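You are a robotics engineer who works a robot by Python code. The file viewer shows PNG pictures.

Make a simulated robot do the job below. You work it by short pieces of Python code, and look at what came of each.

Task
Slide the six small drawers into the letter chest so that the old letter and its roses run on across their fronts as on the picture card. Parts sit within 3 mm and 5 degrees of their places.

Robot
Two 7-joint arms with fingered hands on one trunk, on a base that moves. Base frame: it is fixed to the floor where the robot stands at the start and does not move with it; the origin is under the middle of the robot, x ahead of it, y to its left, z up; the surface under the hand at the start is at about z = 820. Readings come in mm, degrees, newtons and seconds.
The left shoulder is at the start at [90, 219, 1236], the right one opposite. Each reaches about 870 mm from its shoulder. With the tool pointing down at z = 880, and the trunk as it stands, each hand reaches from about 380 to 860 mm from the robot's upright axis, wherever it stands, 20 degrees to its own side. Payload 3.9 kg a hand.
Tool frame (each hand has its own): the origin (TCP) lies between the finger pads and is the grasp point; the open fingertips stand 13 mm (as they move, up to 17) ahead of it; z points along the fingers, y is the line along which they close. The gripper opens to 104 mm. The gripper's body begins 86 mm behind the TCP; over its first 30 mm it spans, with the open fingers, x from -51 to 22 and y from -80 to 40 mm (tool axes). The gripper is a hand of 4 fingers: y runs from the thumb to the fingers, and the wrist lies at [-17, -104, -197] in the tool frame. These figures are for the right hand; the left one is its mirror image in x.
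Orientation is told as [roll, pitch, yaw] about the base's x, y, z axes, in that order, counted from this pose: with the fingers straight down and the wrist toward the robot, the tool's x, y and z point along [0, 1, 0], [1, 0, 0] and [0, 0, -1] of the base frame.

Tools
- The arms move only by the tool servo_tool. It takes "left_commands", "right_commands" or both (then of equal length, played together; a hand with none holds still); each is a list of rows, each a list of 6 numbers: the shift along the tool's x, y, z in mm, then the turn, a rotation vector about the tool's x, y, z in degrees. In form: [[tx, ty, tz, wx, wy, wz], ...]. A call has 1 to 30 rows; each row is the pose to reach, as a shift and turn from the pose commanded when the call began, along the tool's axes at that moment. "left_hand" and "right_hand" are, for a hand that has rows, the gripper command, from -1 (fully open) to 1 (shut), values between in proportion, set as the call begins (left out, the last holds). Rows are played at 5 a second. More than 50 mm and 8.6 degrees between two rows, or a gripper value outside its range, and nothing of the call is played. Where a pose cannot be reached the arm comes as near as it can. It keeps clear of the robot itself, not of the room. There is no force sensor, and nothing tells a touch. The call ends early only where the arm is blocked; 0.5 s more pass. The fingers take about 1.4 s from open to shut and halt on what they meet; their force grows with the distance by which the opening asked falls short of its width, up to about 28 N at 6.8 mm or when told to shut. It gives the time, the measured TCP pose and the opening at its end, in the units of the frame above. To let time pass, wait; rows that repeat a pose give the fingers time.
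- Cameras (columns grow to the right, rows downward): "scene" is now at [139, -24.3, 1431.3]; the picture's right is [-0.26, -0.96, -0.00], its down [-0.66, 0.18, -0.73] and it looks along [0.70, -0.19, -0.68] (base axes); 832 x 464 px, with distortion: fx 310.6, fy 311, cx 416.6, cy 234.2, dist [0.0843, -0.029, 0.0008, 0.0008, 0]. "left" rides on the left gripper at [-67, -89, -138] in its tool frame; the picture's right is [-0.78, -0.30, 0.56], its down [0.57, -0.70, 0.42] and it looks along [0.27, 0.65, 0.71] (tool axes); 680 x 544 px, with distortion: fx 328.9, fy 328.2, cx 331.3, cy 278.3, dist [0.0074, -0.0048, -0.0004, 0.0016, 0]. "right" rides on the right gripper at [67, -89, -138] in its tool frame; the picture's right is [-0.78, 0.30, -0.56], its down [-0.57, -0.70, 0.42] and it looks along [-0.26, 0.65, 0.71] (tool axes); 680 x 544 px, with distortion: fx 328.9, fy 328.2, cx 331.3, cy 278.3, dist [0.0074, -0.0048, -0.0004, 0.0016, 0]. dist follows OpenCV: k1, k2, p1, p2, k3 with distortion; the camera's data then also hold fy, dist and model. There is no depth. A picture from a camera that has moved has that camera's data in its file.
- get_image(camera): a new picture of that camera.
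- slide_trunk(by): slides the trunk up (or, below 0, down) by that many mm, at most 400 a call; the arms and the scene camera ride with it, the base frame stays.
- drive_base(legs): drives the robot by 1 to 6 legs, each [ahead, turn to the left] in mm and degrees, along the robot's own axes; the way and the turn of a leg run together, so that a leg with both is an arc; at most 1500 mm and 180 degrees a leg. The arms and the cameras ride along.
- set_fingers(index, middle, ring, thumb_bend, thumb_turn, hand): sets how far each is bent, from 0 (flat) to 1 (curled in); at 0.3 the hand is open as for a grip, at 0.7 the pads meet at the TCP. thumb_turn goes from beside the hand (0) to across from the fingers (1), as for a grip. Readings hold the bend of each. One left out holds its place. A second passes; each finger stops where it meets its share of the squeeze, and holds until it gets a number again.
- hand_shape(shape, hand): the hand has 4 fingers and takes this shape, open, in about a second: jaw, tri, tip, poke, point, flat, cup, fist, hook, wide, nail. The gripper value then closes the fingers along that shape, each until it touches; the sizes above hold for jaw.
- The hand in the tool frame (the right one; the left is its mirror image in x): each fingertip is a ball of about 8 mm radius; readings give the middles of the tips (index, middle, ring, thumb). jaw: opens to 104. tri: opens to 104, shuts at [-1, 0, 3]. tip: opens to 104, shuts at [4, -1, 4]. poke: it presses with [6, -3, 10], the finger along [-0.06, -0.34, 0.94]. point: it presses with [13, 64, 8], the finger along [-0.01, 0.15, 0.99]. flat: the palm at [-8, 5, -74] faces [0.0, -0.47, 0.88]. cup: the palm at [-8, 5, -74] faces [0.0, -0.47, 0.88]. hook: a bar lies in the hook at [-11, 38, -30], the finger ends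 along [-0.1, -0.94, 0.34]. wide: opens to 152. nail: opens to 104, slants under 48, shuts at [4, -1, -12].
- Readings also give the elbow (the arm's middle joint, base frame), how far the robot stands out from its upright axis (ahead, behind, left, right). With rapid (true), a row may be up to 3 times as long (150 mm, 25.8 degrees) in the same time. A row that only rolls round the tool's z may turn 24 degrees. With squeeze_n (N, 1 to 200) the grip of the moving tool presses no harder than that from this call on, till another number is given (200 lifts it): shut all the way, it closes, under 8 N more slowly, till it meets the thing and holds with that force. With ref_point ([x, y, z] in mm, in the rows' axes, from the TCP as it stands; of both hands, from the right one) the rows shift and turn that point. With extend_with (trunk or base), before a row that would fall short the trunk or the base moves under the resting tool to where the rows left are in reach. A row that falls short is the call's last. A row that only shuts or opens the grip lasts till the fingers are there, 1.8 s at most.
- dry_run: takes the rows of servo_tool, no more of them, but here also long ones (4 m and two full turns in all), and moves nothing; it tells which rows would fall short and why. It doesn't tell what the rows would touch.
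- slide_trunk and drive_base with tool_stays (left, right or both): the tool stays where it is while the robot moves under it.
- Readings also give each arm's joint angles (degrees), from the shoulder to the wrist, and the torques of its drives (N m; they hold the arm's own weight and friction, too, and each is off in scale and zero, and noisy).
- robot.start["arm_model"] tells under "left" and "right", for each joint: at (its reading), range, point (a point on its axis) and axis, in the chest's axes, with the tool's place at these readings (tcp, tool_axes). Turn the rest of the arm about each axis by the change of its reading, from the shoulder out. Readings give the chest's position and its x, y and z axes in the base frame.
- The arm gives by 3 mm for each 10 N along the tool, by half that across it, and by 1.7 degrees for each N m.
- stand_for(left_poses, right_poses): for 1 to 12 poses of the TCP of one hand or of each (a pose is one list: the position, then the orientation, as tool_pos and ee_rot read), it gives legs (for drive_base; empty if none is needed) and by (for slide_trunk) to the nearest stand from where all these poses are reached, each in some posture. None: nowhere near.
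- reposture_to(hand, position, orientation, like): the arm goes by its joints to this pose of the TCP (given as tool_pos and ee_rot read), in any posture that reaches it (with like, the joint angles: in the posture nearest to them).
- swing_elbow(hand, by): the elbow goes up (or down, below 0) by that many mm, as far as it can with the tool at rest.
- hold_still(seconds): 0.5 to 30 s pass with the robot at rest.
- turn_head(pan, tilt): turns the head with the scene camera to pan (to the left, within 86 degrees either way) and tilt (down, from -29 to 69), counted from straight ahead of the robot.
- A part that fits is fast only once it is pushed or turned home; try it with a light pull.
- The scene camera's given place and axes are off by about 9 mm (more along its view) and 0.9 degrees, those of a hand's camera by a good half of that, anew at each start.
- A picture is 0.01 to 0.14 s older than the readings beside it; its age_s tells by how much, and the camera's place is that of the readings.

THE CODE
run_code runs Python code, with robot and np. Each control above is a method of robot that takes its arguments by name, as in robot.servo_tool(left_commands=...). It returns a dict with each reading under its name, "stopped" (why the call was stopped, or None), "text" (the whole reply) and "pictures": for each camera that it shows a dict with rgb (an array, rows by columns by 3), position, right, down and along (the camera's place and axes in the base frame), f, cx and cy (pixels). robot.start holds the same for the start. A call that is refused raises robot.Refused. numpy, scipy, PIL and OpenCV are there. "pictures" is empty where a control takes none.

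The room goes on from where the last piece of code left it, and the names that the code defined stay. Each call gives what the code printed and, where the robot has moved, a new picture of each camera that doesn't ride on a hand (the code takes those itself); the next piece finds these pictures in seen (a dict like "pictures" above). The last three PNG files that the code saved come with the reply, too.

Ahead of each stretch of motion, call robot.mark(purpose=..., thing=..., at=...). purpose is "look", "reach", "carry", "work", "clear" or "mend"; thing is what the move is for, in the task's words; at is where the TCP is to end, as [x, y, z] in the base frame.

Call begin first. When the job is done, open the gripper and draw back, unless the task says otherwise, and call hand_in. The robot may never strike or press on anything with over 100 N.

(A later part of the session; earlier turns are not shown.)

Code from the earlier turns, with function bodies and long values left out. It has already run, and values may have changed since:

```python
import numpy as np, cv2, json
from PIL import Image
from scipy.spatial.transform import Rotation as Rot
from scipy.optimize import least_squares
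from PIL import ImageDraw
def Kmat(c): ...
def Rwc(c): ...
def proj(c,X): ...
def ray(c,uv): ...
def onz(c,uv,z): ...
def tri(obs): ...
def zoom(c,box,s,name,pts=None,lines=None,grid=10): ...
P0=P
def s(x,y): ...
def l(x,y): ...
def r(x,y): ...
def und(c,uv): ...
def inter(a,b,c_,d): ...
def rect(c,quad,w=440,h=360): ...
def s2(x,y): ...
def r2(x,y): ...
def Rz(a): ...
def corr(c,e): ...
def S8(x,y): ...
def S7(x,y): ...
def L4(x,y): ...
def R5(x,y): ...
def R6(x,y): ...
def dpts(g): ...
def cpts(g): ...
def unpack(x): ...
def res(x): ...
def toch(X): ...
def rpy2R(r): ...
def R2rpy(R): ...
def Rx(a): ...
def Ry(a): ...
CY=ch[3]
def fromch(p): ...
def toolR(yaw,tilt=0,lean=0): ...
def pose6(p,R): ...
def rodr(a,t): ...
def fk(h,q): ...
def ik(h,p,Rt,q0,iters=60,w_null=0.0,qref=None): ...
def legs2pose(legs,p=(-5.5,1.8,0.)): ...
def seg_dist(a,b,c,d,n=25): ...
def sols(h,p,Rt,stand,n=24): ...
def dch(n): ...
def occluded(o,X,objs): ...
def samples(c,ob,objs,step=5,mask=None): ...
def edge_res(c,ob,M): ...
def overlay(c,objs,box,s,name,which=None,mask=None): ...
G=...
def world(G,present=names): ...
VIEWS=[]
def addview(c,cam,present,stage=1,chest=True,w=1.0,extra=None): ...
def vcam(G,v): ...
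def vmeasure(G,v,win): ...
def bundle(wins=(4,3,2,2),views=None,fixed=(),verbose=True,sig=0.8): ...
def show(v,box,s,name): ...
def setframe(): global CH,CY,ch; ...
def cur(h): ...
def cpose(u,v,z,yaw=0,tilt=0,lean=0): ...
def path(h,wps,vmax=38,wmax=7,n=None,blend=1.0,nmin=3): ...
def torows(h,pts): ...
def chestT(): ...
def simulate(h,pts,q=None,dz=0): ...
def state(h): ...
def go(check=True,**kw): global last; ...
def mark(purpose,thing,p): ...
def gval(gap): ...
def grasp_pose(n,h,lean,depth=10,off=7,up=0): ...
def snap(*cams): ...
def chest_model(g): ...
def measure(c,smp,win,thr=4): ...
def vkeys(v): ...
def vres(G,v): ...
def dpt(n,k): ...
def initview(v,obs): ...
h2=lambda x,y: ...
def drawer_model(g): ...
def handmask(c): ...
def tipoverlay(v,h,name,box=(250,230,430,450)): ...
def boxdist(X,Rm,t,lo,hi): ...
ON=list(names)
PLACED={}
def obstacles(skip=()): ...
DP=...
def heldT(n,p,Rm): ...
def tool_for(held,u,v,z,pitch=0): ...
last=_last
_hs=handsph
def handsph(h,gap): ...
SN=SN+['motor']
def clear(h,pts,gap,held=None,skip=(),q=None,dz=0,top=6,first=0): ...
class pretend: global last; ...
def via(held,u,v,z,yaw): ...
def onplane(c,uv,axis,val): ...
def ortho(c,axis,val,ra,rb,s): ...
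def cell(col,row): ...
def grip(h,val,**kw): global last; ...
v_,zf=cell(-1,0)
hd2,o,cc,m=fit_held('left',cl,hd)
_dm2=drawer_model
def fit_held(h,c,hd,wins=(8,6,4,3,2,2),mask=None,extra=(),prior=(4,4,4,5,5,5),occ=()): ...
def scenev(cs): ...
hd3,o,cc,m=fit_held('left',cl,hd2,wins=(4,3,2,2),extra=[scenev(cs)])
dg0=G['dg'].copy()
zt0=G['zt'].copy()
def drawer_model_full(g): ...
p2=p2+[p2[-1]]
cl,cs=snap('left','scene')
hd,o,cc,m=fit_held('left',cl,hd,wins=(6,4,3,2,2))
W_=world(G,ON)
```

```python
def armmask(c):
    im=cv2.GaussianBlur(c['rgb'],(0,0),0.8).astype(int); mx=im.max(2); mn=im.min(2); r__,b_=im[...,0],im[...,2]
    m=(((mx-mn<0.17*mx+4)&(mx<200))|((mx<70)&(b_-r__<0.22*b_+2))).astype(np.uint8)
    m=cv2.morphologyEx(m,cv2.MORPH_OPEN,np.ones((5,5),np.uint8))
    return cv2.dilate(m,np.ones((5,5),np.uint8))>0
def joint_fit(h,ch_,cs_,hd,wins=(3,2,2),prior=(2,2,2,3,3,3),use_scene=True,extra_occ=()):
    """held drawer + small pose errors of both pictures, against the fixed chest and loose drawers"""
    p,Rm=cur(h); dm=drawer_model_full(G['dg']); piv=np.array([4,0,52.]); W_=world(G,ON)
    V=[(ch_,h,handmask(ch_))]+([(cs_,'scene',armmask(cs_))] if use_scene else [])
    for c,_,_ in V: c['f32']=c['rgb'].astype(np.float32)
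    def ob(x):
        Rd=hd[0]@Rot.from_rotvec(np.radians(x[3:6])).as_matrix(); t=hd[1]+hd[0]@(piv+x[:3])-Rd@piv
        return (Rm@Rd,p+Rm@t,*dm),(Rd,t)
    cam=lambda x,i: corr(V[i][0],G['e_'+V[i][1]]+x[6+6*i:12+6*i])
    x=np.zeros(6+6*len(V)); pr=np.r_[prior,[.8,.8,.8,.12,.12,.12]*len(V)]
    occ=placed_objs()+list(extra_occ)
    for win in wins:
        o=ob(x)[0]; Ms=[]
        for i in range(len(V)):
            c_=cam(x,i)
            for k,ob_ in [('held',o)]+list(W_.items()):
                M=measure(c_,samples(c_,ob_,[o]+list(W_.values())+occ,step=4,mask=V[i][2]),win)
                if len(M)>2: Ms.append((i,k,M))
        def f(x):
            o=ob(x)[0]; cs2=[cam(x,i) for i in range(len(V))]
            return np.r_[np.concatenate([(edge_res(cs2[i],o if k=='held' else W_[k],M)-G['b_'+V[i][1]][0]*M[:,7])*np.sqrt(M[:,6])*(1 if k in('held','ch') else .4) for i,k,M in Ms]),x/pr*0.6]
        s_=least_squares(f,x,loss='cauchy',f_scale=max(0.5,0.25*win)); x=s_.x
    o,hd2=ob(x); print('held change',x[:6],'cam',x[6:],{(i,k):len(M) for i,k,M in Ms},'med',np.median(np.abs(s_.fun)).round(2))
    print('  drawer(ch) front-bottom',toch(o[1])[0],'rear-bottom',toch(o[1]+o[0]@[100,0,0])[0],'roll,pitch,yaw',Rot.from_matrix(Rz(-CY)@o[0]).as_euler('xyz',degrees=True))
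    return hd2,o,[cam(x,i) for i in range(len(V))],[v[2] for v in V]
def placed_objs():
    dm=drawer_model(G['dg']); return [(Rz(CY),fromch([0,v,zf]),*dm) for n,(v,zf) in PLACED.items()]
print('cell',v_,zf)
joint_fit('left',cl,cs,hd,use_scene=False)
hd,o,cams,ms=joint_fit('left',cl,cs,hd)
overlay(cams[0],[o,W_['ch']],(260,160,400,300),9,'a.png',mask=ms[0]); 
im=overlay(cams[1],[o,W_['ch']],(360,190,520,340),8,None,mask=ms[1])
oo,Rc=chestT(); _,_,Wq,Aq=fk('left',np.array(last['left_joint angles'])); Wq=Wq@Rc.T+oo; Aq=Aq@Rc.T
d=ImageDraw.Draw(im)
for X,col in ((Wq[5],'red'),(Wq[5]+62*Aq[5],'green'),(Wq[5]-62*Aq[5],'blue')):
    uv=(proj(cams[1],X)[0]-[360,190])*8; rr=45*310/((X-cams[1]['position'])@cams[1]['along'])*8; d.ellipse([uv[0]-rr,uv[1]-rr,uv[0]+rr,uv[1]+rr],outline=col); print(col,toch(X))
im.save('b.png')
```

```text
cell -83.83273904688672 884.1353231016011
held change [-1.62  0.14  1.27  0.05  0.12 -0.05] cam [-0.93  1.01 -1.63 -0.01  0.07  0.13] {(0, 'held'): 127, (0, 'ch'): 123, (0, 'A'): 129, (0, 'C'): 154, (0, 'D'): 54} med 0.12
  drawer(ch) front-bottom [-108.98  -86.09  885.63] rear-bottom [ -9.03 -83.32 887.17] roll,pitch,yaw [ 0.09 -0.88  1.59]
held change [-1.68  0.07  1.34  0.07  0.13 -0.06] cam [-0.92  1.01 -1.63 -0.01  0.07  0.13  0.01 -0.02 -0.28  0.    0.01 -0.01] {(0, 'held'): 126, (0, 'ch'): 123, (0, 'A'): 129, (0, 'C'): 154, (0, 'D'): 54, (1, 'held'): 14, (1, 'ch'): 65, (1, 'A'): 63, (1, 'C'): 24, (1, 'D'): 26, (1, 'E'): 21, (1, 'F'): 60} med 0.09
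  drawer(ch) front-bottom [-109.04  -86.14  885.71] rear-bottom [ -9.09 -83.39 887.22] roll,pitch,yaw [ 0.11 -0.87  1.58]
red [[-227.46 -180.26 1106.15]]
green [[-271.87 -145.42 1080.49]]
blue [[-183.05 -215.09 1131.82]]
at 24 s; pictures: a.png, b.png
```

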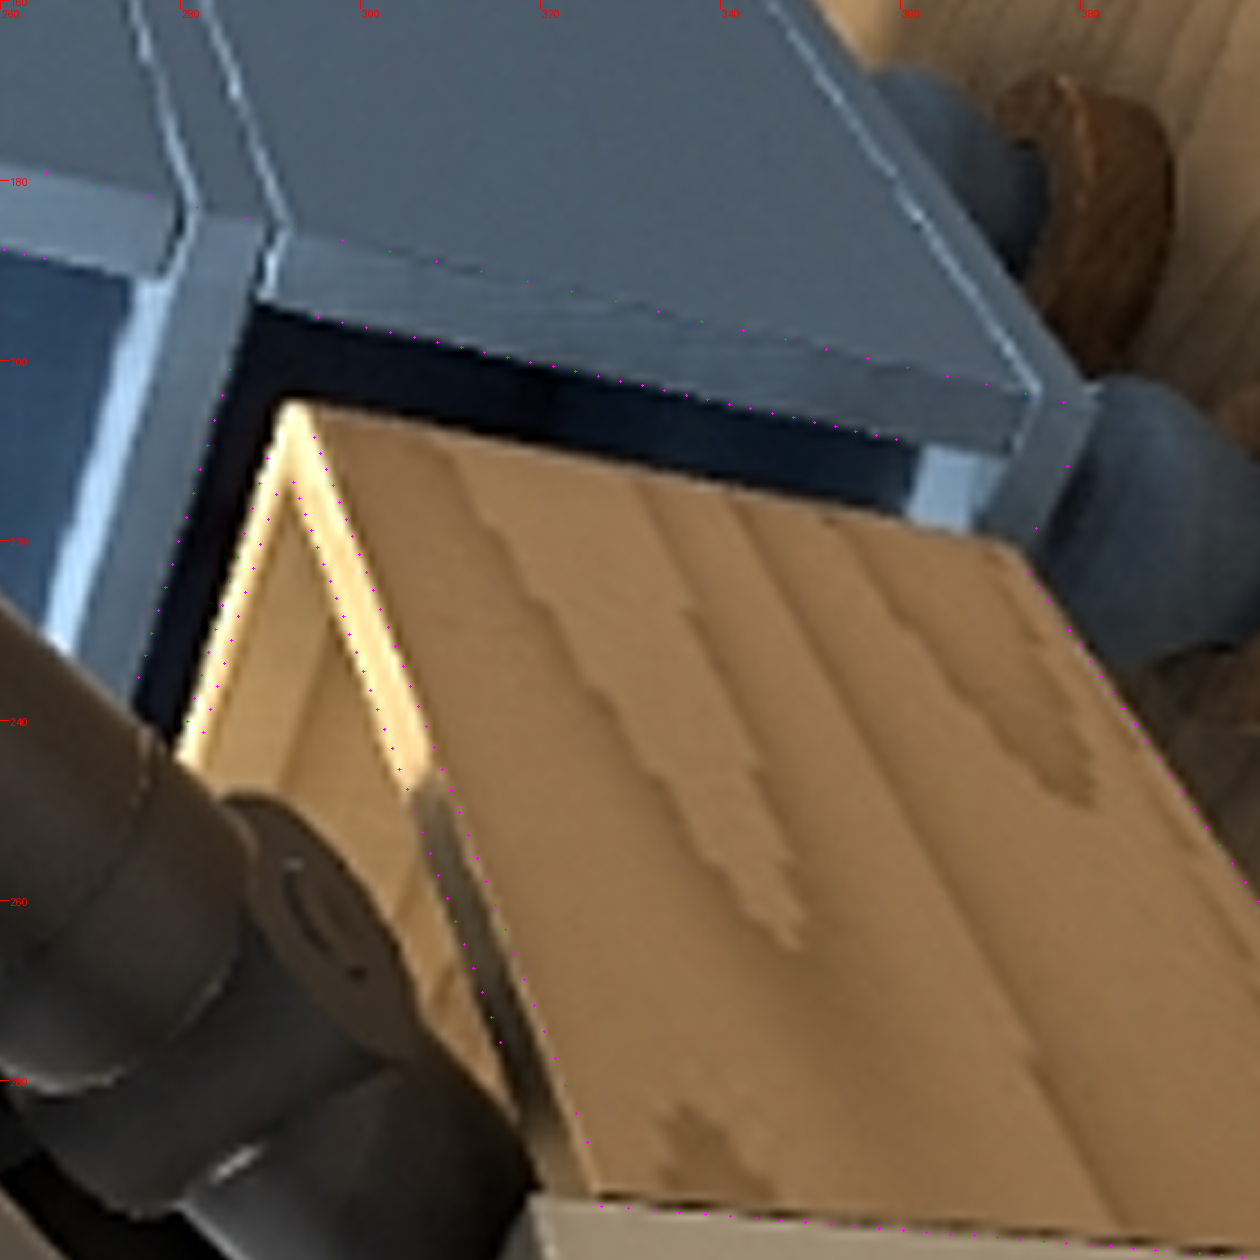

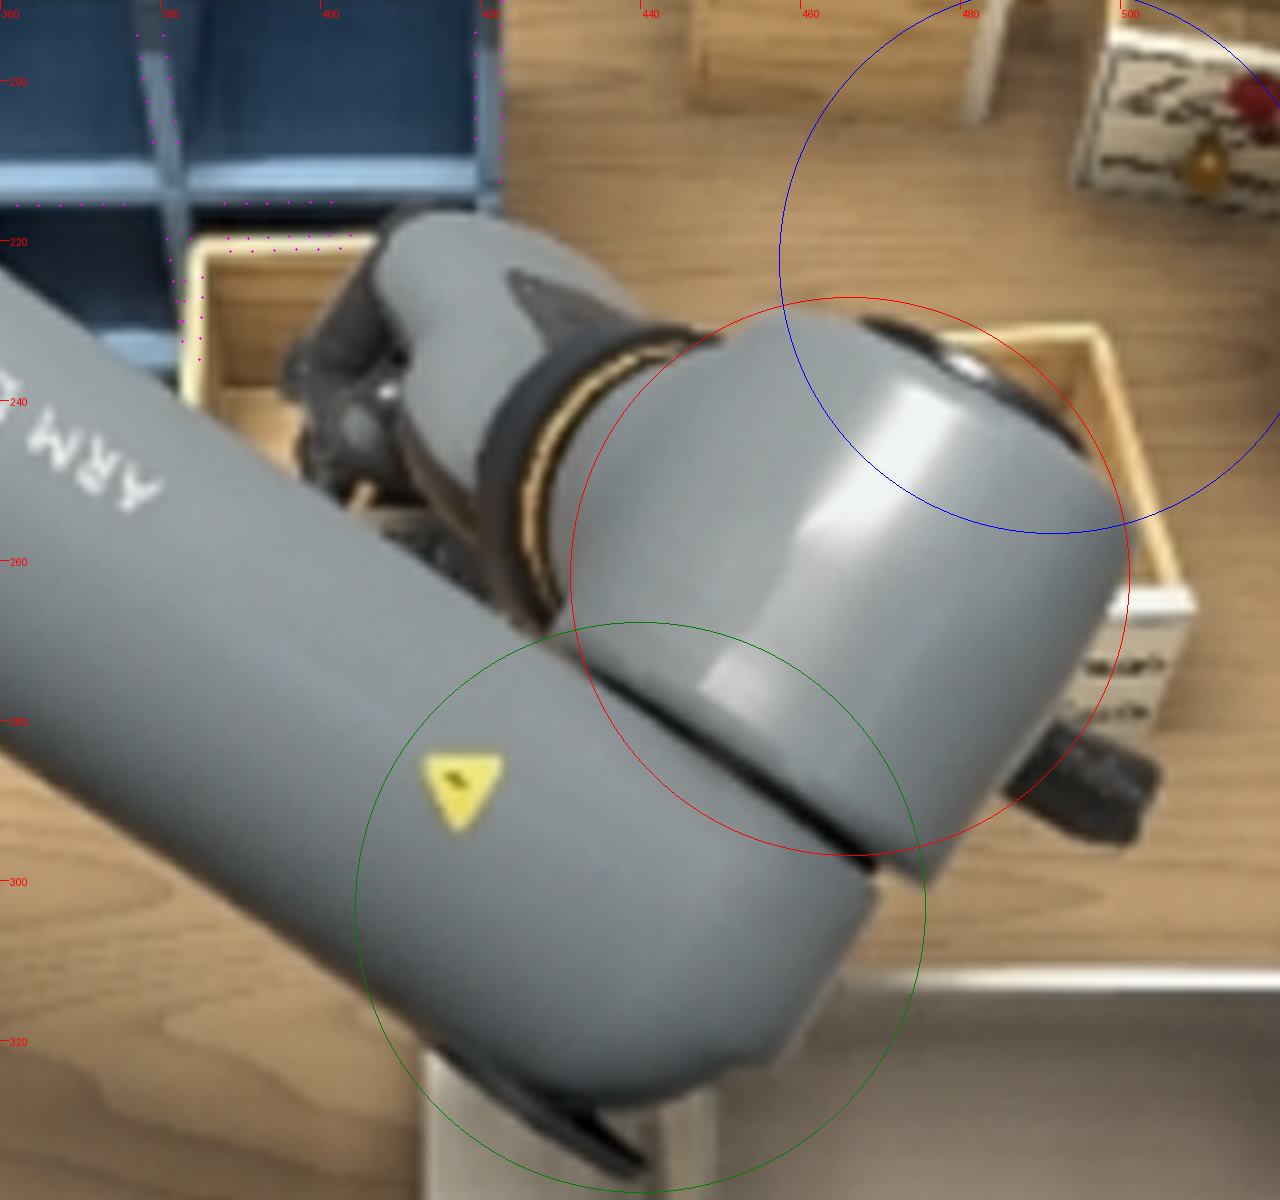

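```python
def armsph(h,q,dz=0):
    o,Rc=chestT(); _,_,W,A=fk(h,q); W=W@Rc.T+o+[0,0,dz]; A=A@Rc.T
    e=min((W[5]+62*A[5],W[5]-62*A[5]),key=lambda X:np.linalg.norm(X-W[4]))
    q0=np.zeros(7); _,_,W0,A0=fk(h,q0); sg=1 if np.linalg.norm((W0[5]+62*A0[5]-W0[4])[:2])<30 else -1
    e=W[5]+sg*62*A[5]; s_=np.linspace(0,1,9)[:,None]
    X=np.vstack([W[1]+(W[3]-W[1])*s_,W[3],W[4]+(e-W[4])*np.linspace(0,1,8)[:,None]])
    return X,np.r_[[55]*9,58,[40]*7,45]
for h in ('left','right'): print(h,toch(armsph(h,np.array(last[h+'_joint angles']))[0][-1]))
def handsph(h,gap):
    return _hs(h,gap)
SN=SN[:20]
def clear(h,pts,gap,held=None,skip=(),q=None,dz=0,top=6,first=0):
    sim=simulate(h,pts,q,dz); O=obstacles(skip); best={}; S_=handsph(h,gap); nb=len(S_)+18
    oh='left' if h=='right' else 'right'; po,Ro=cur(oh); So=handsph(oh,30); Xa,ra=armsph(oh,np.array(last[oh+'_joint angles']))
    Xo=np.vstack([po+So[:,:3]@Ro.T,Xa]); ro=np.r_[So[:,3],ra]
    for i,((p,Rm),(q_,e,W,_)) in enumerate(zip(pts,sim)):
        if i<first: continue
        Xa,ra=armsph(h,q_,dz)
        X=np.vstack([p+S_[:,:3]@Rm.T,Xa]); rad=np.r_[S_[:,3],ra]; nm=SN+['upper']*9+['fore']*9
        if held is not None:
            X=np.vstack([X,p+(held[1]+DP@held[0].T)@Rm.T]); rad=np.r_[rad,np.zeros(len(DP))]; nm=nm+['DRAWER']*len(DP)
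        D_={k:boxdist(X,*o_)-rad for k,o_ in O.items()}
        D_['otherarm']=(np.linalg.norm(X[:,None]-Xo[None],axis=2)-ro).min(1)-rad
        for k,d in D_.items():
            for grp,sel in (('h',np.arange(len(d))<nb),('d',np.arange(len(d))>=nb)):
                if not sel.any(): continue
                j=np.nonzero(sel)[0][d[sel].argmin()]
                if (k,grp) not in best or d[j]<best[(k,grp)][0]: best[(k,grp)]=(round(d[j]),k,nm[j],i)
    print('   clear:',sorted(best.values())[:top])
    return sim
p3=[via(hd,-106,v_,zf+2.5,0),via(hd,-103,v_,zf+2.5,0),via(hd,-98,v_,zf+2.3,0),via(hd,-93,v_,zf+2.2,0)]
clear('left',p3,8)
go(left=p3)
cl,cs=snap('left','scene')
hd,o,cams,ms=joint_fit('left',cl,cs,hd,wins=(4,3,2,2))
overlay(cams[0],[o,W_['ch']],(250,150,450,350),6,'a.png',mask=ms[0])
```

```text
left [[-271.87 -145.42 1080.49]]
right [[  -2.68 -328.25 1096.26]]
left sim: max err 0.0 min card 90 end q [  97.   29. -109.  116.   50.  -95.  102.] elbow [-208.  131. 1283.] wrist [-211. -175. 1109.]
   clear: [(9, 'card', 'fore', 3), (26, 'cardback', 'cam', 0), (45, 'chest', 'm2', 3), (48, 'chesttop', 'r2', 3), (96, 'table', 'i0', 3), (117, 'C', 'i2', 3)]
t 25.0 stopped None
left tcp(ch) [-87.87 -91.53 943.1 ] rpy [32.6  -4.3  -3.87] gap 0.3 q [  97.    29.4 -109.2  116.5   50.1  -95.1  101.6] elbow [-209.  133. 1284.] card 96 trunk 1226.3 
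   tips [[-6.1, 6.4, 3.8], [10.6, 7.1, 4.8], [30.6, -3.7, -63.6], [0.7, -10.9, 2.7]] bend [0.7, 0.7, 1.0, 0.68, 1.0]
held change [-1.98 -1.15  0.58  1.2  -1.09 -1.17] cam [ 1.88  1.18 -2.4  -0.06  0.07  0.03  0.09 -0.   -0.23  0.    0.01 -0.02] {(0, 'held'): 121, (0, 'ch'): 120, (0, 'A'): 90, (0, 'C'): 162, (0, 'D'): 61, (1, 'held'): 8, (1, 'ch'): 63, (1, 'A'): 66, (1, 'C'): 28, (1, 'D'): 26, (1, 'E'): 21, (1, 'F'): 60} med 0.1
  drawer(ch) front-bottom [-93.56 -83.35 887.79] rear-bottom [  6.4  -85.45 889.96] roll,pitch,yaw [ 1.37 -1.25 -1.2 ]
at 25 s; pictures: scene, a.png
```

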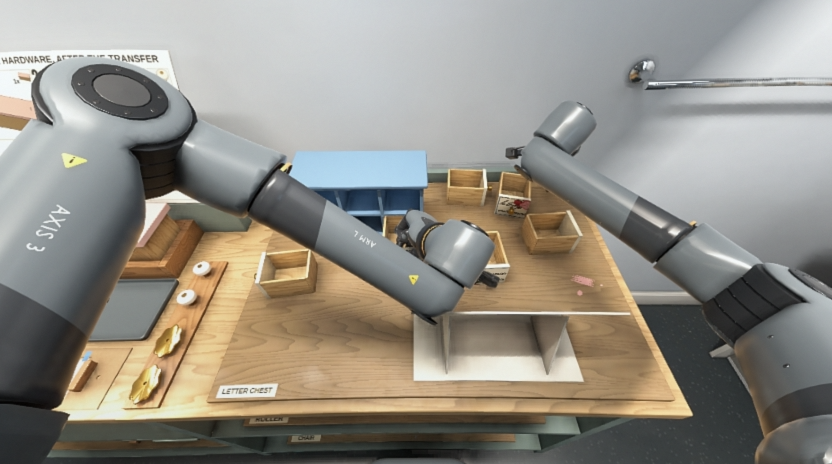

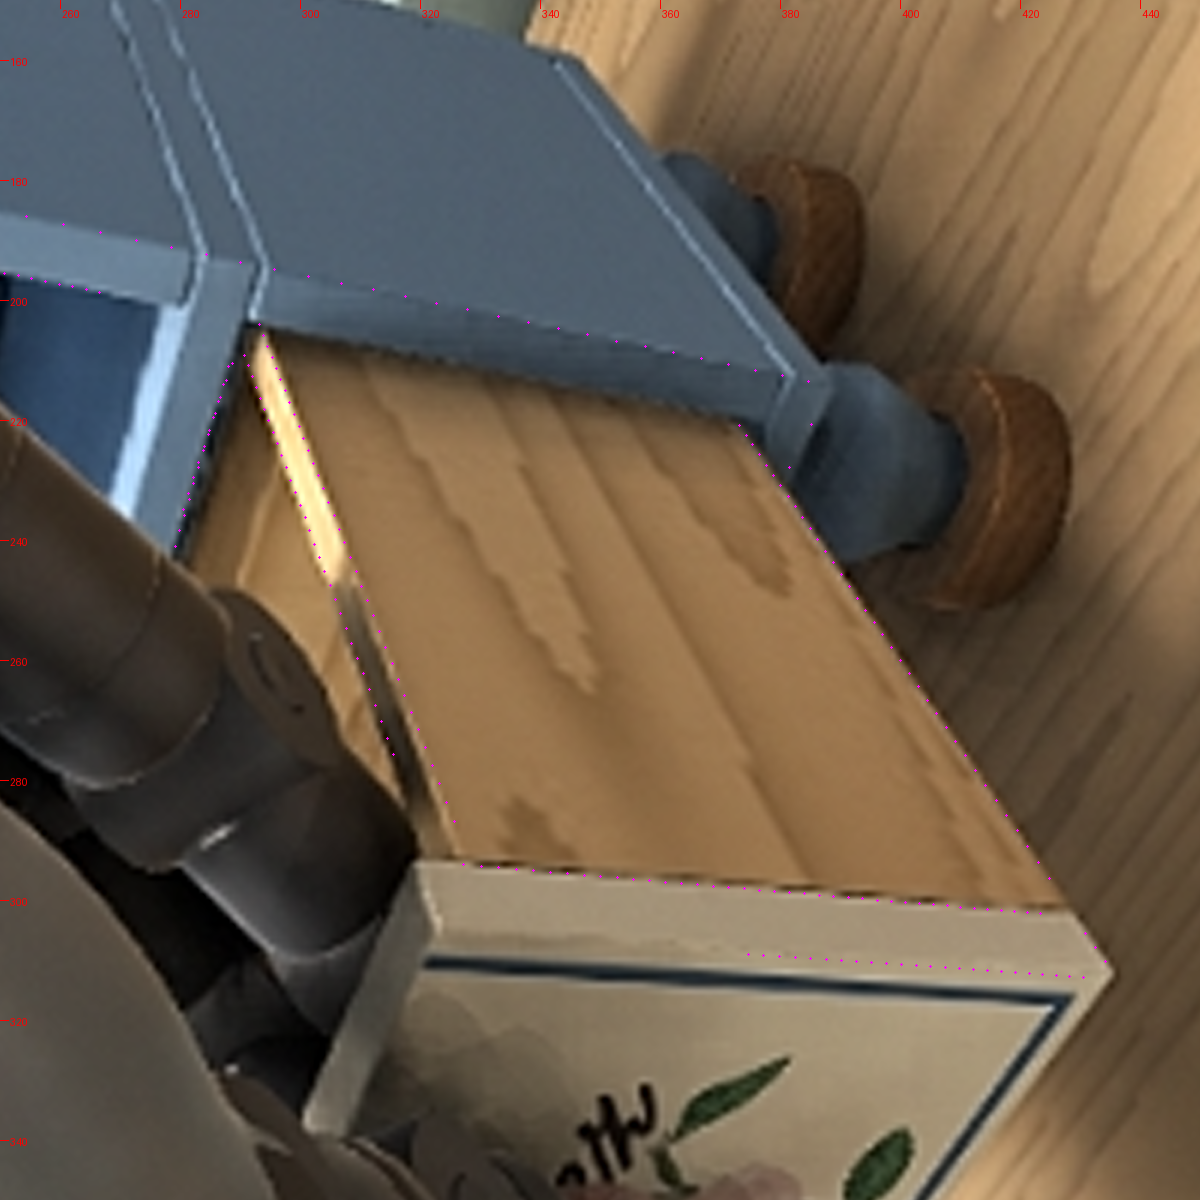

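```python
def sideview(c,h,p,Rm,xp,s=5):
    cc=corr(c,G['e_'+h]) if h else c
    y=np.arange(-70,90,1/s); z=np.arange(-100,25,1/s); Y,Z=np.meshgrid(y,z)
    uv=proj(cc,p+np.stack([np.full_like(Y,xp),Y,Z],-1).reshape(-1,3)@Rm.T).reshape(*Y.shape,2).astype(np.float32)
    im=Image.fromarray(np.clip(cv2.remap(c['rgb'],uv[...,0],uv[...,1],cv2.INTER_CUBIC)*1.5,0,255).astype(np.uint8)); d=ImageDraw.Draw(im)
    for a in range(-60,90,20): d.line([((a+70)*s,0),((a+70)*s,125*s)],fill=(0,255,0)); d.text(((a+70)*s+2,2),str(a),fill=(255,0,0))
    for a in range(-100,25,20): d.line([(0,(a+100)*s),(160*s,(a+100)*s)],fill=(0,255,0)); d.text((2,(a+100)*s+2),str(a),fill=(255,0,0))
    return np.array(im)
def toolfromcam(c):
    Rc=Rwc(c).T; Rt=np.array([[-0.78,-0.30,0.56],[0.57,-0.70,0.42],[0.27,0.65,0.71]]).T; u_,_,v__=np.linalg.svd(Rt); Rt=u_@v__
    Rm=Rc@Rt.T; return c['position']-Rm@np.array([-67,-89,-138.]),Rm
ims=[sideview(c,'left',*toolfromcam(c),-12) for c in (cl,VIEWS[7]['c'],P0['left'])]
ims.append(sideview(vcam(G,VIEWS[9]),None,*toolfromcam(VIEWS[7]['c']),-10))
Image.fromarray(np.vstack([np.hstack(ims[:2]),np.hstack(ims[2:])])).save('a.png')
```

```text
at 25 s; pictures: a.png
```

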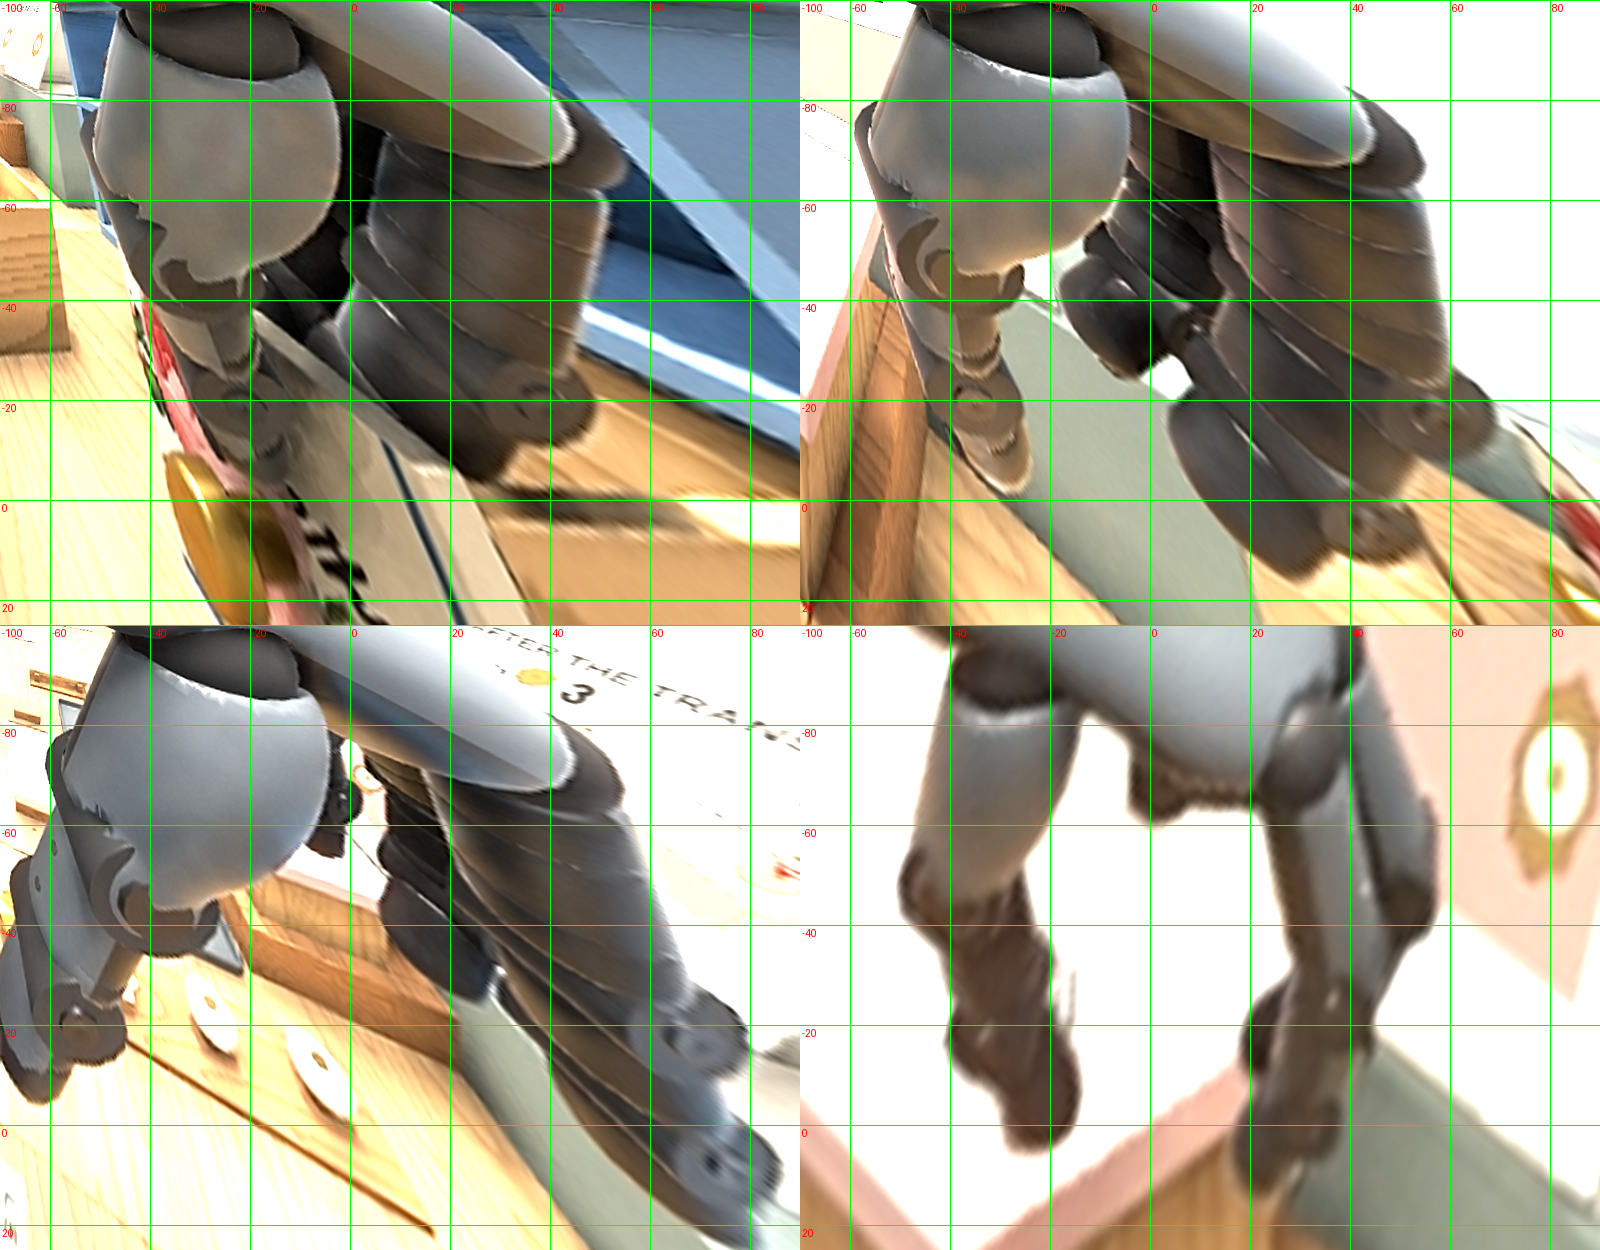

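```python
p,Rm=cur('left')
tgt=(p+Rz(CY)@[33,0,-1.8],Rm)
p4=path('left',[tgt],vmax=12); clear('left',p4,20)
go(left=p4)
cl=snap('left')[0]
mark('clear','the bottom right drawer (pink rose)',tgt[0]+[0,0,30])
grip('left',gval(22))
cl2,cs=snap('left','scene')
Image.fromarray(np.hstack([np.array(zoom(c,(200,130,480,450),3,None,grid=20)) for c in (cl,cl2)])).save('a.png')
```

```text
left sim: max err 0.0 min card 98 end q [  97.   29. -110.  111.   50.  -91.   98.] elbow [-207.  130. 1281.] wrist [-178. -175. 1108.]
   clear: [(8, 'card', 'fore', 0), (9, 'chest', 'm2', 4), (17, 'chesttop', 'r2', 4), (39, 'cardback', 'cam', 0), (95, 'table', 'i0', 3), (107, 'C', 'cam', 4)]
t 26.2 stopped None
left tcp(ch) [-54.8  -90.57 940.8 ] rpy [32.7  -4.4  -3.77] gap 0.3 q [  96.3   29.  -109.3  110.6   49.3  -91.7   97.5] elbow [-210.  133. 1277.] card 114 trunk 1226.3 
   tips [[-6.1, 6.4, 3.8], [10.6, 7.1, 4.8], [30.6, -3.7, -63.6], [0.7, -10.9, 2.7]] bend [0.7, 0.7, 1.0, 0.68, 1.0]
t 27.6 None
left tcp(ch) [-54.63 -90.72 940.6 ] rpy [32.7  -4.5  -3.77] gap 21.7 q [  96.3   28.9 -109.3  110.6   49.2  -91.7   97.6] elbow [-210.  133. 1277.] card 114 trunk 1226.3 
   tips [[-8.0, 19.2, 4.5], [11.1, 18.8, 3.2], [30.0, -7.0, -55.2], [-0.6, -21.7, 3.1]] bend [0.61, 0.61, 0.96, 0.61, 1.0]
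at 28 s; pictures: scene, a.png
```

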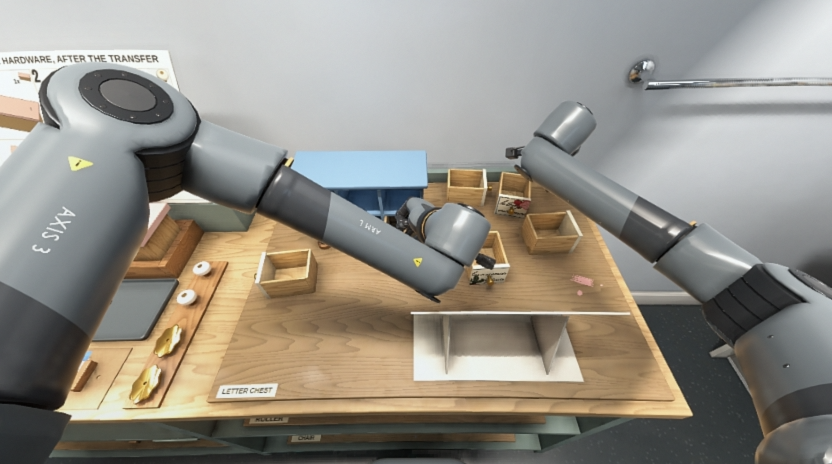

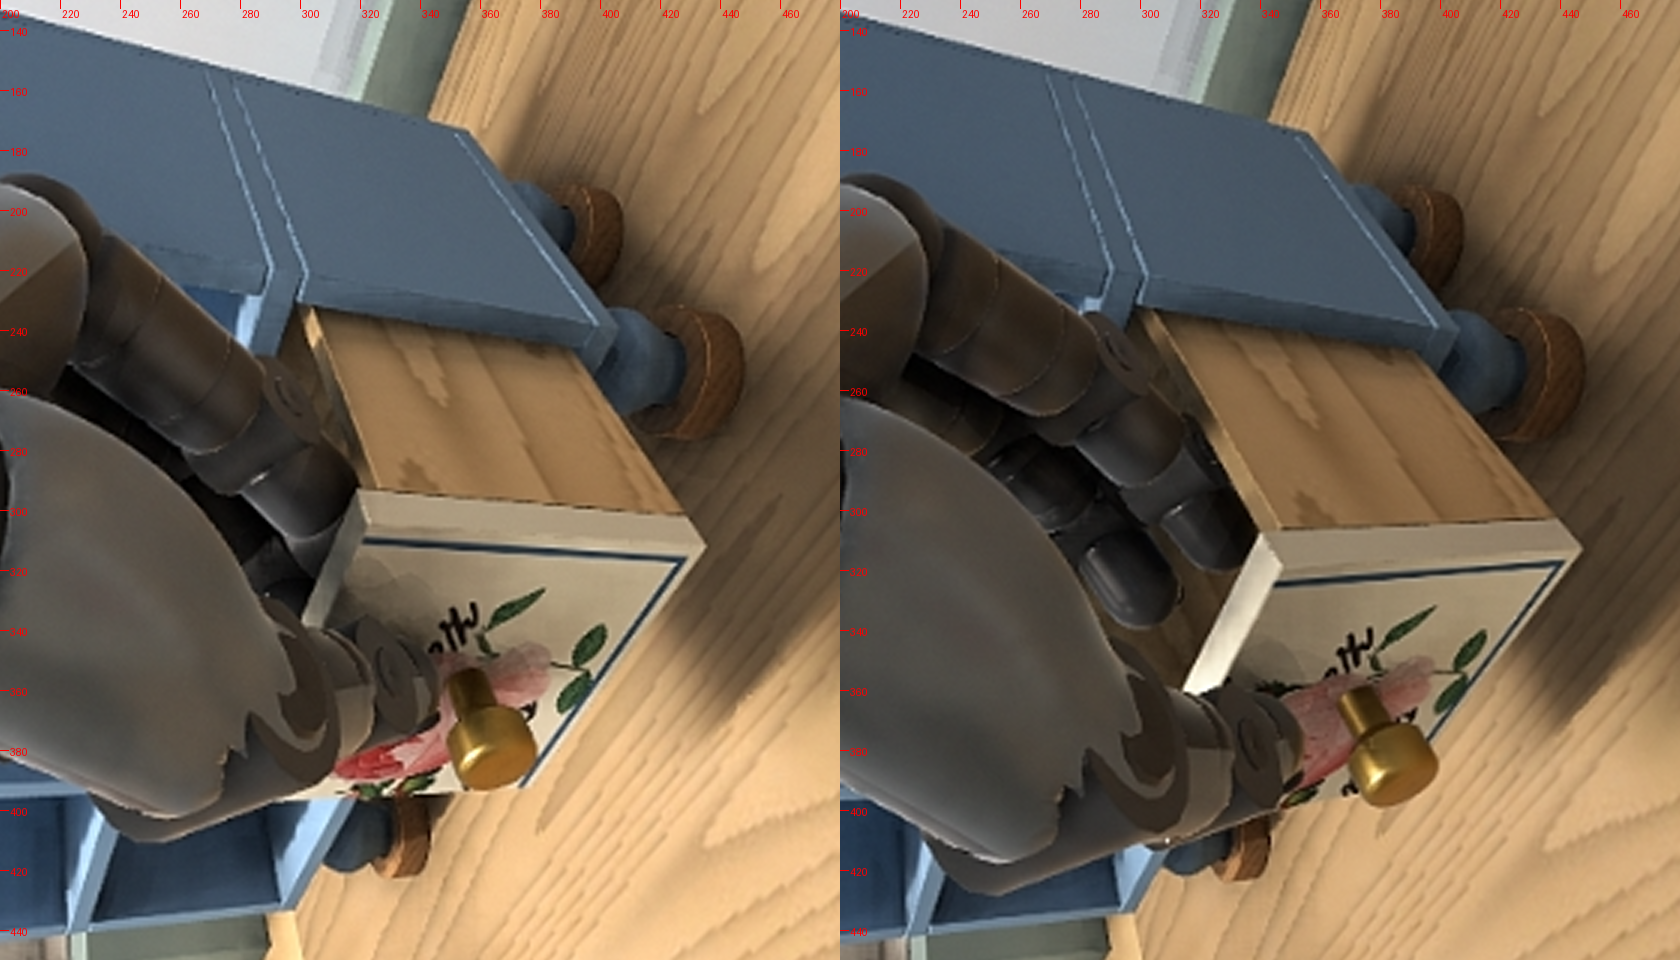

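```python
def fit_incell(c,cam,v,zf,u0,pit0,wins=(10,7,4,3,2),mask=None,verbose=True):
    """drawer lying in a cell: depth u, pitch, small v/z; camera error fitted to the chest"""
    c['f32']=c['rgb'].astype(np.float32); mask=(handmask(c) if cam!='scene' else armmask(c)) if mask is None else mask
    dm=drawer_model_full(G['dg']); chb=world(G,[])['ch']
    def ob(x):
        Rd=Rz(CY)@Ry(x[1]); t=fromch([0,v+x[2],zf+x[3]])+Rd@[x[0],0,0]; return (Rd,t,*dm)
    x=np.r_[u0,pit0,0,0,np.zeros(6)]; x0=x.copy(); pr=np.r_[10,5,.5,.5,[1.5,1.5,1.5,.15,.15,.15]]
    cam_=lambda x: corr(c,G['e_'+cam]+x[4:])
    for win in wins:
        o=ob(x); c_=cam_(x); oc=[o,chb]+[p_ for p_ in placed_objs() if np.linalg.norm(p_[1]-fromch([0,v,zf]))>5]
        Ma=measure(c_,samples(c_,o,oc,step=4,mask=mask),win); Mb=measure(c_,samples(c_,chb,oc,step=4,mask=mask),min(win,4))
        def f(x):
            c_=cam_(x); return np.r_[edge_res(c_,ob(x),Ma)*np.sqrt(Ma[:,6]),edge_res(c_,chb,Mb)*np.sqrt(Mb[:,6]),(x-x0)/pr*.6]
        s_=least_squares(f,x,loss='cauchy',f_scale=max(.5,.25*win)); x=s_.x
    if verbose: print('u,pitch,dv,dz',x[:4],'cam',x[4:],len(Ma),len(Mb),np.median(np.abs(s_.fun)).round(2))
    return ob(x),cam_(x),mask,x
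o,c_,m,x=fit_incell(cl2,'left',v_,zf,-60,-7)
print('front top',toch(o[1]+o[0]@[0,0,65.5]),'knob',toch(o[1]+o[0]@[-21,0,32.5]))
overlay(c_,[o,W_['ch']],(200,130,480,450),3,'a.png',mask=m)
def tip_pose(h,tip,u,v,z,yaw,tilt,lean=0):
    Rm=toolR(CY+yaw,tilt,lean); return fromch([u,v,z])-Rm@np.array(tip,float),Rm
tipL=(11,21,3.5)
p,Rm=cur('left')
wps=[(p+Rz(CY)@[-6,0,28],Rm),tip_pose('left',tipL,-72,v_,985,-25,12,-8),tip_pose('left',tipL,-96,v_,965,-30,35),tip_pose('left',tipL,-92,v_,zf+46,-30,38)]
p5=path('left',wps,vmax=22,wmax=7.5,blend=0.8); print(len(p5))
sim=clear('left',p5,24)
with pretend('left',*p5[-1]):
    p6=path('left',[tip_pose('left',tipL,-45,v_,zf+50,-30,38),tip_pose('left',tipL,-6.5,v_,zf+51,-30,38)],vmax=14)
sim6=clear('left',p6,26,q=sim[-1][0])
for s_,(p,Rm) in zip(sim,p5): print(np.round(s_[0]),np.round(s_[2][3]),[np.round(toch(p+Rm@t)[0]) for t in (last['left_fingertips'][0],last['left_fingertips'][3])])
Sx=handsph('left',26); print(dict(zip(SN,np.round(toch(p6[-1][0]+Sx[:,:3]@p6[-1][1].T)[:,0]+Sx[:,3]))))
```

```text
u,pitch,dv,dz [-58.34  -7.72   0.92  -1.13] cam [-0.62 -1.62  0.5  -0.18  0.24 -0.21] 60 169 0.14
front top [[-66.61 -82.92 940.07]] knob [[-82.98 -82.92 904.55]]
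14
left sim: max err 0.0 min card 117 end q [  66.   63. -114.  123.  -47.  -57.  128.] elbow [-300.  320. 1197.] wrist [-281.   32. 1010.]
   clear: [(8, 'card', 'cam', 9), (9, 'chest', 'm2', 0), (16, 'chesttop', 'r2', 0), (17, 'cardback', 'cam', 12), (65, 'table', 't0', 13), (111, 'C', 'cam', 0)]
left sim: max err 0.0 min card 140 end q [  70.   60. -110.  110.  -44.  -46.  134.] elbow [-282.  304. 1207.] wrist [-196.   32. 1015.]
   clear: [(-2, 'chest', 'm0', 8), (17, 'card', 'cam', 4), (18, 'cardback', 'cam', 3), (30, 'chesttop', 'r2', 8), (62, 'A', 'fore', 8), (64, 'table', 't0', 0)]
[  97.   29. -109.  111.   50.  -92.   97.] [-208.  132. 1281.] [array([-36., -96., 940.]), array([-77., -88., 942.])]
[  98.   31. -108.  113.   50.  -93.   97.] [-209.  137. 1289.] [array([-40., -96., 952.]), array([-80., -88., 954.])]
[  99.   35. -107.  118.   48.  -90.   97.] [-213.  155. 1298.] [array([-46., -97., 963.]), array([-86., -87., 965.])]
[  98.   40. -108.  124.   42.  -85.   98.] [-220.  183. 1303.] [array([-53., -98., 968.]), array([-93., -84., 968.])]
[  97.   46. -109.  129.   35.  -79.   99.] [-230.  212. 1305.] [array([-61., -99., 971.]), array([-99., -82., 970.])]
[  96.   52. -111.  132.   28.  -72.   99.] [-243.  241. 1304.] [array([ -69., -100.,  975.]), array([-106.,  -80.,  972.])]
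[  93.   58. -112.  135.   19.  -65.  100.] [-259.  269. 1300.] [array([ -77., -100.,  979.]), array([-112.,  -78.,  973.])]
[  89.   62. -113.  136.    7.  -60.  103.] [-272.  291. 1287.] [array([ -85., -100.,  978.]), array([-118.,  -77.,  969.])]
[  83.   65. -114.  136.   -8.  -58.  108.] [-284.  307. 1265.] [array([ -92., -100.,  973.]), array([-123.,  -76.,  960.])]
[  77.   67. -115.  134.  -24.  -56.  115.] [-295.  320. 1244.] [array([ -99., -100.,  968.]), array([-128.,  -76.,  950.])]
[  72.   67. -114.  130.  -37.  -55.  121.] [-302.  327. 1225.] [array([-104., -100.,  959.]), array([-131.,  -76.,  938.])]
[  68.   65. -114.  126.  -44.  -56.  126.] [-302.  325. 1210.] [array([-104., -100.,  944.]), array([-129.,  -77.,  921.])]
[  67.   63. -114.  124.  -46.  -57.  127.] [-300.  322. 1200.] [array([-103., -100.,  933.]), array([-128.,  -77.,  909.])]
[  66.   63. -114.  123.  -47.  -57.  128.] [-300.  320. 1197.] [array([-102., -100.,  928.]), array([-127.,  -77.,  904.])]
{'i0': np.float64(-8.0), 'i1': np.float64(-12.0), 'i2': np.float64(-18.0), 'i3': np.float64(-36.0), 'm0': np.float64(2.0), 'm1': np.float64(-1.0), 'm2': np.float64(-5.0), 'm3': np.float64(-23.0), 'r0': np.float64(-1.0), 'r1': np.float64(1.0), 'r2': np.float64(-13.0), 't0': np.float64(-32.0), 't1': np.float64(-49.0), 't2': np.float64(-64.0), 't3': np.float64(-72.0), 'palm': np.float64(-34.0), 'palm2': np.float64(-75.0), 'flange': np.float64(-114.0), 'wrist': np.float64(-146.0), 'cam': np.float64(-171.0)}
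at 28 s; pictures: a.png
```

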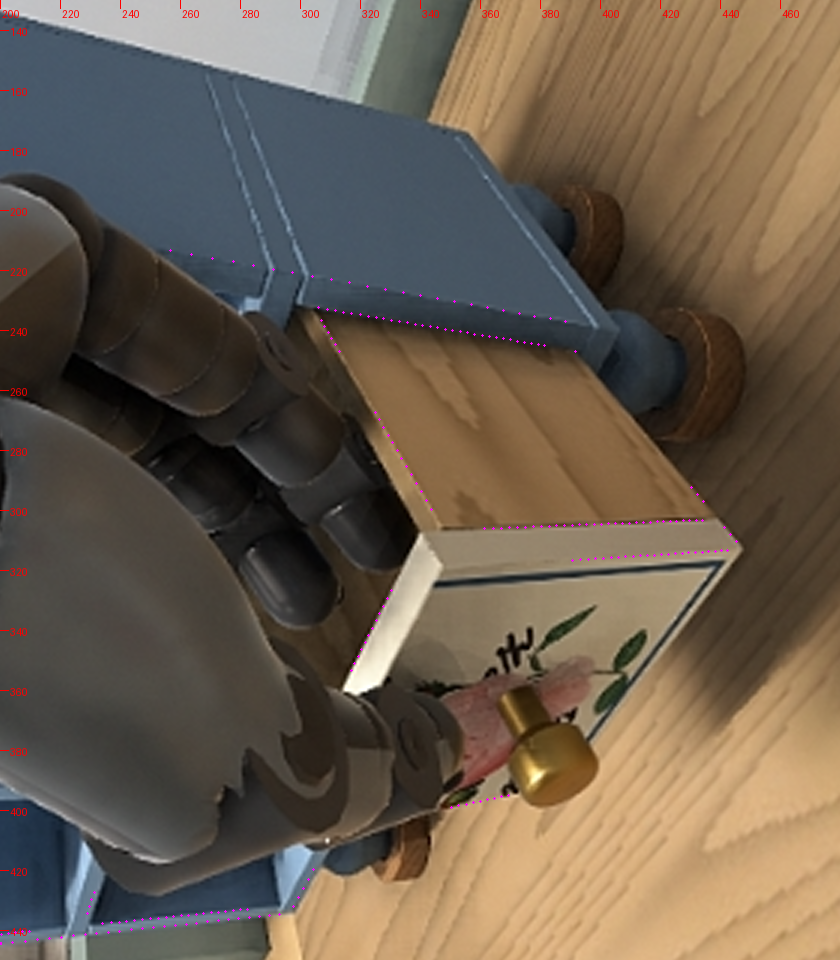

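```python
def handsph(h,gap):
    g=gap/2+8
    S_=[(8,g,4,8),(10,g*.8+10,-17,9),(11,g*.44+29.5,-33,10.5),(12,29,-70,13),(-11,g,4,8),(-11,g*.78+13,-17,9),(-11,g*.47+36,-29,10.5),(-11,31,-68,13),
        (-31,-2,-33,10),(-33,12,-34,11),(-35,28,-68,13),(0,-g,2,9),(0,-g*.85-11,-19,10),(0,-g*.3-31,-47,13),(0,-30,-75,17),
        (-13,0,-95,38),(-15,-45,-115,38),(-17,-75,-160,42),(-17,-104,-197,50),(69,-95,-145,22)]
    S_=np.array(S_,float)
    if h=='left': S_[:,0]*=-1
    return S_
# knob length from the close pictures
for c,o_ in ((c_,o),):
    for ko in (19,21,23): print(ko,proj(c,o_[1]+o_[0]@[-ko,0,32.7]))
cA=vcam(G,VIEWS[8]); 
def knobview(c,Rd,t,s=14):
    x=np.arange(-30,10,1/s); y=np.arange(-15,15,1/s); X,Y=np.meshgrid(x,y)
    uv=proj(c,t+np.stack([X,Y,np.full_like(X,32.7)],-1).reshape(-1,3)@Rd.T).reshape(*X.shape,2).astype(np.float32)
    im=Image.fromarray(cv2.remap(c['rgb'],uv[...,0],uv[...,1],cv2.INTER_CUBIC)); d=ImageDraw.Draw(im)
    for a in range(-25,10,5): d.line([((a+30)*s,0),((a+30)*s,30*s)],fill=(0,255,0)); d.text(((a+30)*s+2,2),str(a),fill=(255,0,0))
    return im
Wf=world(G); knobview(cA,*Wf['D'][:2]).save('a.png')
p,Rm=cur('left'); tipL=(11,19,3.5)
wps=[(p+Rz(CY)@[-8,0,26],Rm),tip_pose('left',tipL,-70,v_,980,-32,5,-8),tip_pose('left',tipL,-100,v_,960,-38,24),tip_pose('left',tipL,-101,v_,zf+20,-38,28)]
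p5=path('left',wps,vmax=24,wmax=7.5,blend=0.8); print(len(p5))
sim=clear('left',p5,22)
with pretend('left',*p5[-1]):
    p6=path('left',[tip_pose('left',tipL,-68,v_,zf+26,-38,28),tip_pose('left',tipL,-55,v_,zf+30,-38,28),tip_pose('left',tipL,-27,v_,zf+30,-38,28)],vmax=14)
sim6=clear('left',p6,22,q=sim[-1][0])
for s_,(p,Rm) in zip(sim,p5): print(np.round(s_[0]),np.round(s_[2][3]),[np.round(toch(p+Rm@t)[0]) for t in (last['left_fingertips'][0],last['left_fingertips'][3])])
```

```text
19 [[388.63 392.56]]
21 [[390.55 395.96]]
23 [[392.5  399.42]]
14
left sim: max err 0.0 min card 117 end q [  56.   68. -102.  123.  -41.  -37.  115.] elbow [-330.  343. 1181.] wrist [-257.   46. 1023.]
   clear: [(4, 'chest', 'm2', 0), (16, 'chesttop', 'r2', 0), (17, 'card', 'fore', 0), (43, 'cardback', 'cam', 12), (47, 'table', 't0', 13), (119, 'A', 'fore', 13)]
left sim: max err 0.0 min card 153 end q [ 61.  64. -98. 112. -36. -28. 117.] elbow [-309.  327. 1187.] wrist [-183.   46. 1033.]
   clear: [(10, 'chest', 'm2', 7), (41, 'chesttop', 'palm', 7), (42, 'card', 'cam', 3), (43, 'cardback', 'cam', 0), (48, 'table', 't0', 0), (68, 'A', 'fore', 7)]
[  97.   29. -109.  111.   50.  -92.   97.] [-208.  132. 1282.] [array([-37., -96., 940.]), array([-78., -88., 942.])]
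[  98.   31. -108.  114.   50.  -92.   97.] [-210.  139. 1290.] [array([-42., -96., 953.]), array([-82., -88., 955.])]
[  98.   36. -107.  119.   48.  -89.   96.] [-215.  161. 1300.] [array([-49., -97., 962.]), array([-88., -86., 964.])]
[  98.   42. -108.  124.   43.  -82.   94.] [-223.  191. 1305.] [array([-55., -98., 965.]), array([-94., -82., 967.])]
[  97.   48. -108.  128.   38.  -74.   92.] [-234.  221. 1307.] [array([-62., -99., 968.]), array([-99., -79., 970.])]
[  96.   55. -109.  131.   34.  -66.   90.] [-249.  250. 1308.] [array([-69., -99., 972.]), array([-104.,  -76.,  972.])]
[  94.   61. -109.  134.   29.  -57.   87.] [-265.  276. 1305.] [array([ -77., -100.,  974.]), array([-109.,  -73.,  973.])]
[  89.   65. -110.  135.   18.  -50.   89.] [-282.  300. 1291.] [array([ -86., -100.,  973.]), array([-116.,  -72.,  968.])]
[  81.   69. -109.  135.    2.  -45.   95.] [-299.  323. 1266.] [array([ -97., -100.,  967.]), array([-125.,  -71.,  958.])]
[  72.   72. -107.  134.  -15.  -40.  102.] [-318.  340. 1241.] [array([-107.,  -99.,  959.]), array([-133.,  -70.,  946.])]
[  65.   72. -104.  130.  -27.  -38.  108.] [-327.  346. 1217.] [array([-111.,  -99.,  943.]), array([-136.,  -70.,  927.])]
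[  60.   70. -103.  126.  -35.  -38.  112.] [-329.  345. 1197.] [array([-112.,  -99.,  922.]), array([-137.,  -70.,  905.])]
[  57.   68. -102.  124.  -39.  -37.  114.] [-330.  343. 1185.] [array([-112.,  -99.,  908.]), array([-137.,  -71.,  891.])]
[  56.   68. -102.  123.  -41.  -37.  115.] [-330.  343. 1181.] [array([-112.,  -99.,  903.]), array([-137.,  -71.,  885.])]
at 28 s; pictures: a.png
```

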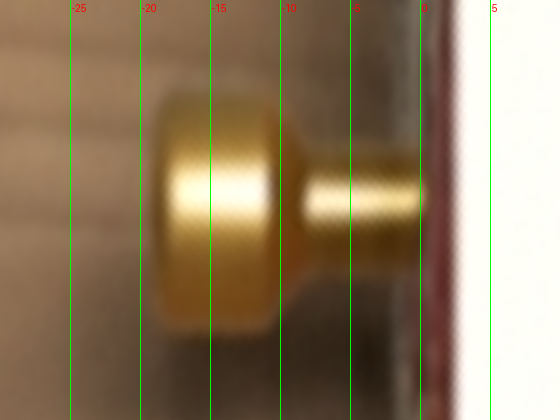

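```python
pe=tip_pose('left',tipL,-25.5,v_,zf+30,-38,28)
mark('reach','the knob of the bottom right drawer',p5[-1][0])
go(left=p5)
cl=snap('left')[0]
o,c_,m,x=fit_incell(cl,'left',v_,zf,-58.3,-7.7,wins=(5,4,3,2))
p,Rm=cur('left'); print('tip',toch(p+Rm@last['left_fingertips'][1]),'knob',toch(o[1]+o[0]@[-19,0,32.7]))
overlay(c_,[o,W_['ch']],(100,50,550,450),3,'a.png',mask=m)
```

```text
t 30.9 stopped None
left tcp(ch) [-122.84  -79.57  898.5 ] rpy [ -0.6  -27.6  -38.07] gap 20.7 q [ 54.1  68.1 -99.6 122.6 -40.3 -35.5 114. ] elbow [-335.  347. 1180.] card 155 trunk 1229.1 
   tips [[-8.0, 19.2, 4.5], [11.1, 18.8, 3.2], [30.1, -6.4, -54.1], [0.0, -19.9, 3.5]] bend [0.61, 0.61, 0.95, 0.62, 1.0]
Traceback (most recent call last):
  File "code37", line 6, in <module>
    o,c_,m,x=fit_incell(cl,'left',v_,zf,-58.3,-7.7,wins=(5,4,3,2))
             ~~~~~~~~~~^^^^^^^^^^^^^^^^^^^^^^^^^^^^^^^^^^^^^^^^^^^
  File "code35", line 15, in fit_incell
    s_=least_squares(f,x,loss='cauchy',f_scale=max(.5,.25*win)); x=s_.x
  File "code35", line 14, in f
    c_=cam_(x); return np.r_[edge_res(c_,ob(x),Ma)*np.sqrt(Ma[:,6]),edge_res(c_,chb,Mb)*np.sqrt(Mb[:,6]),(x-x0)/pr*.6]
                             ~~~~~~~~^^^^^^^^^^^^^
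  File "code12", line 79, in edge_res
    Rm,t,_,E=ob; A=np.array([e[0] for e in E],float); B=np.array([e[1] for e in E],float); k=M[:,0].astype(int)
                                                                                             ~^^^^^
TypeError: list indices must be integers or slices, not tuple
at 31 s; pictures: scene
```

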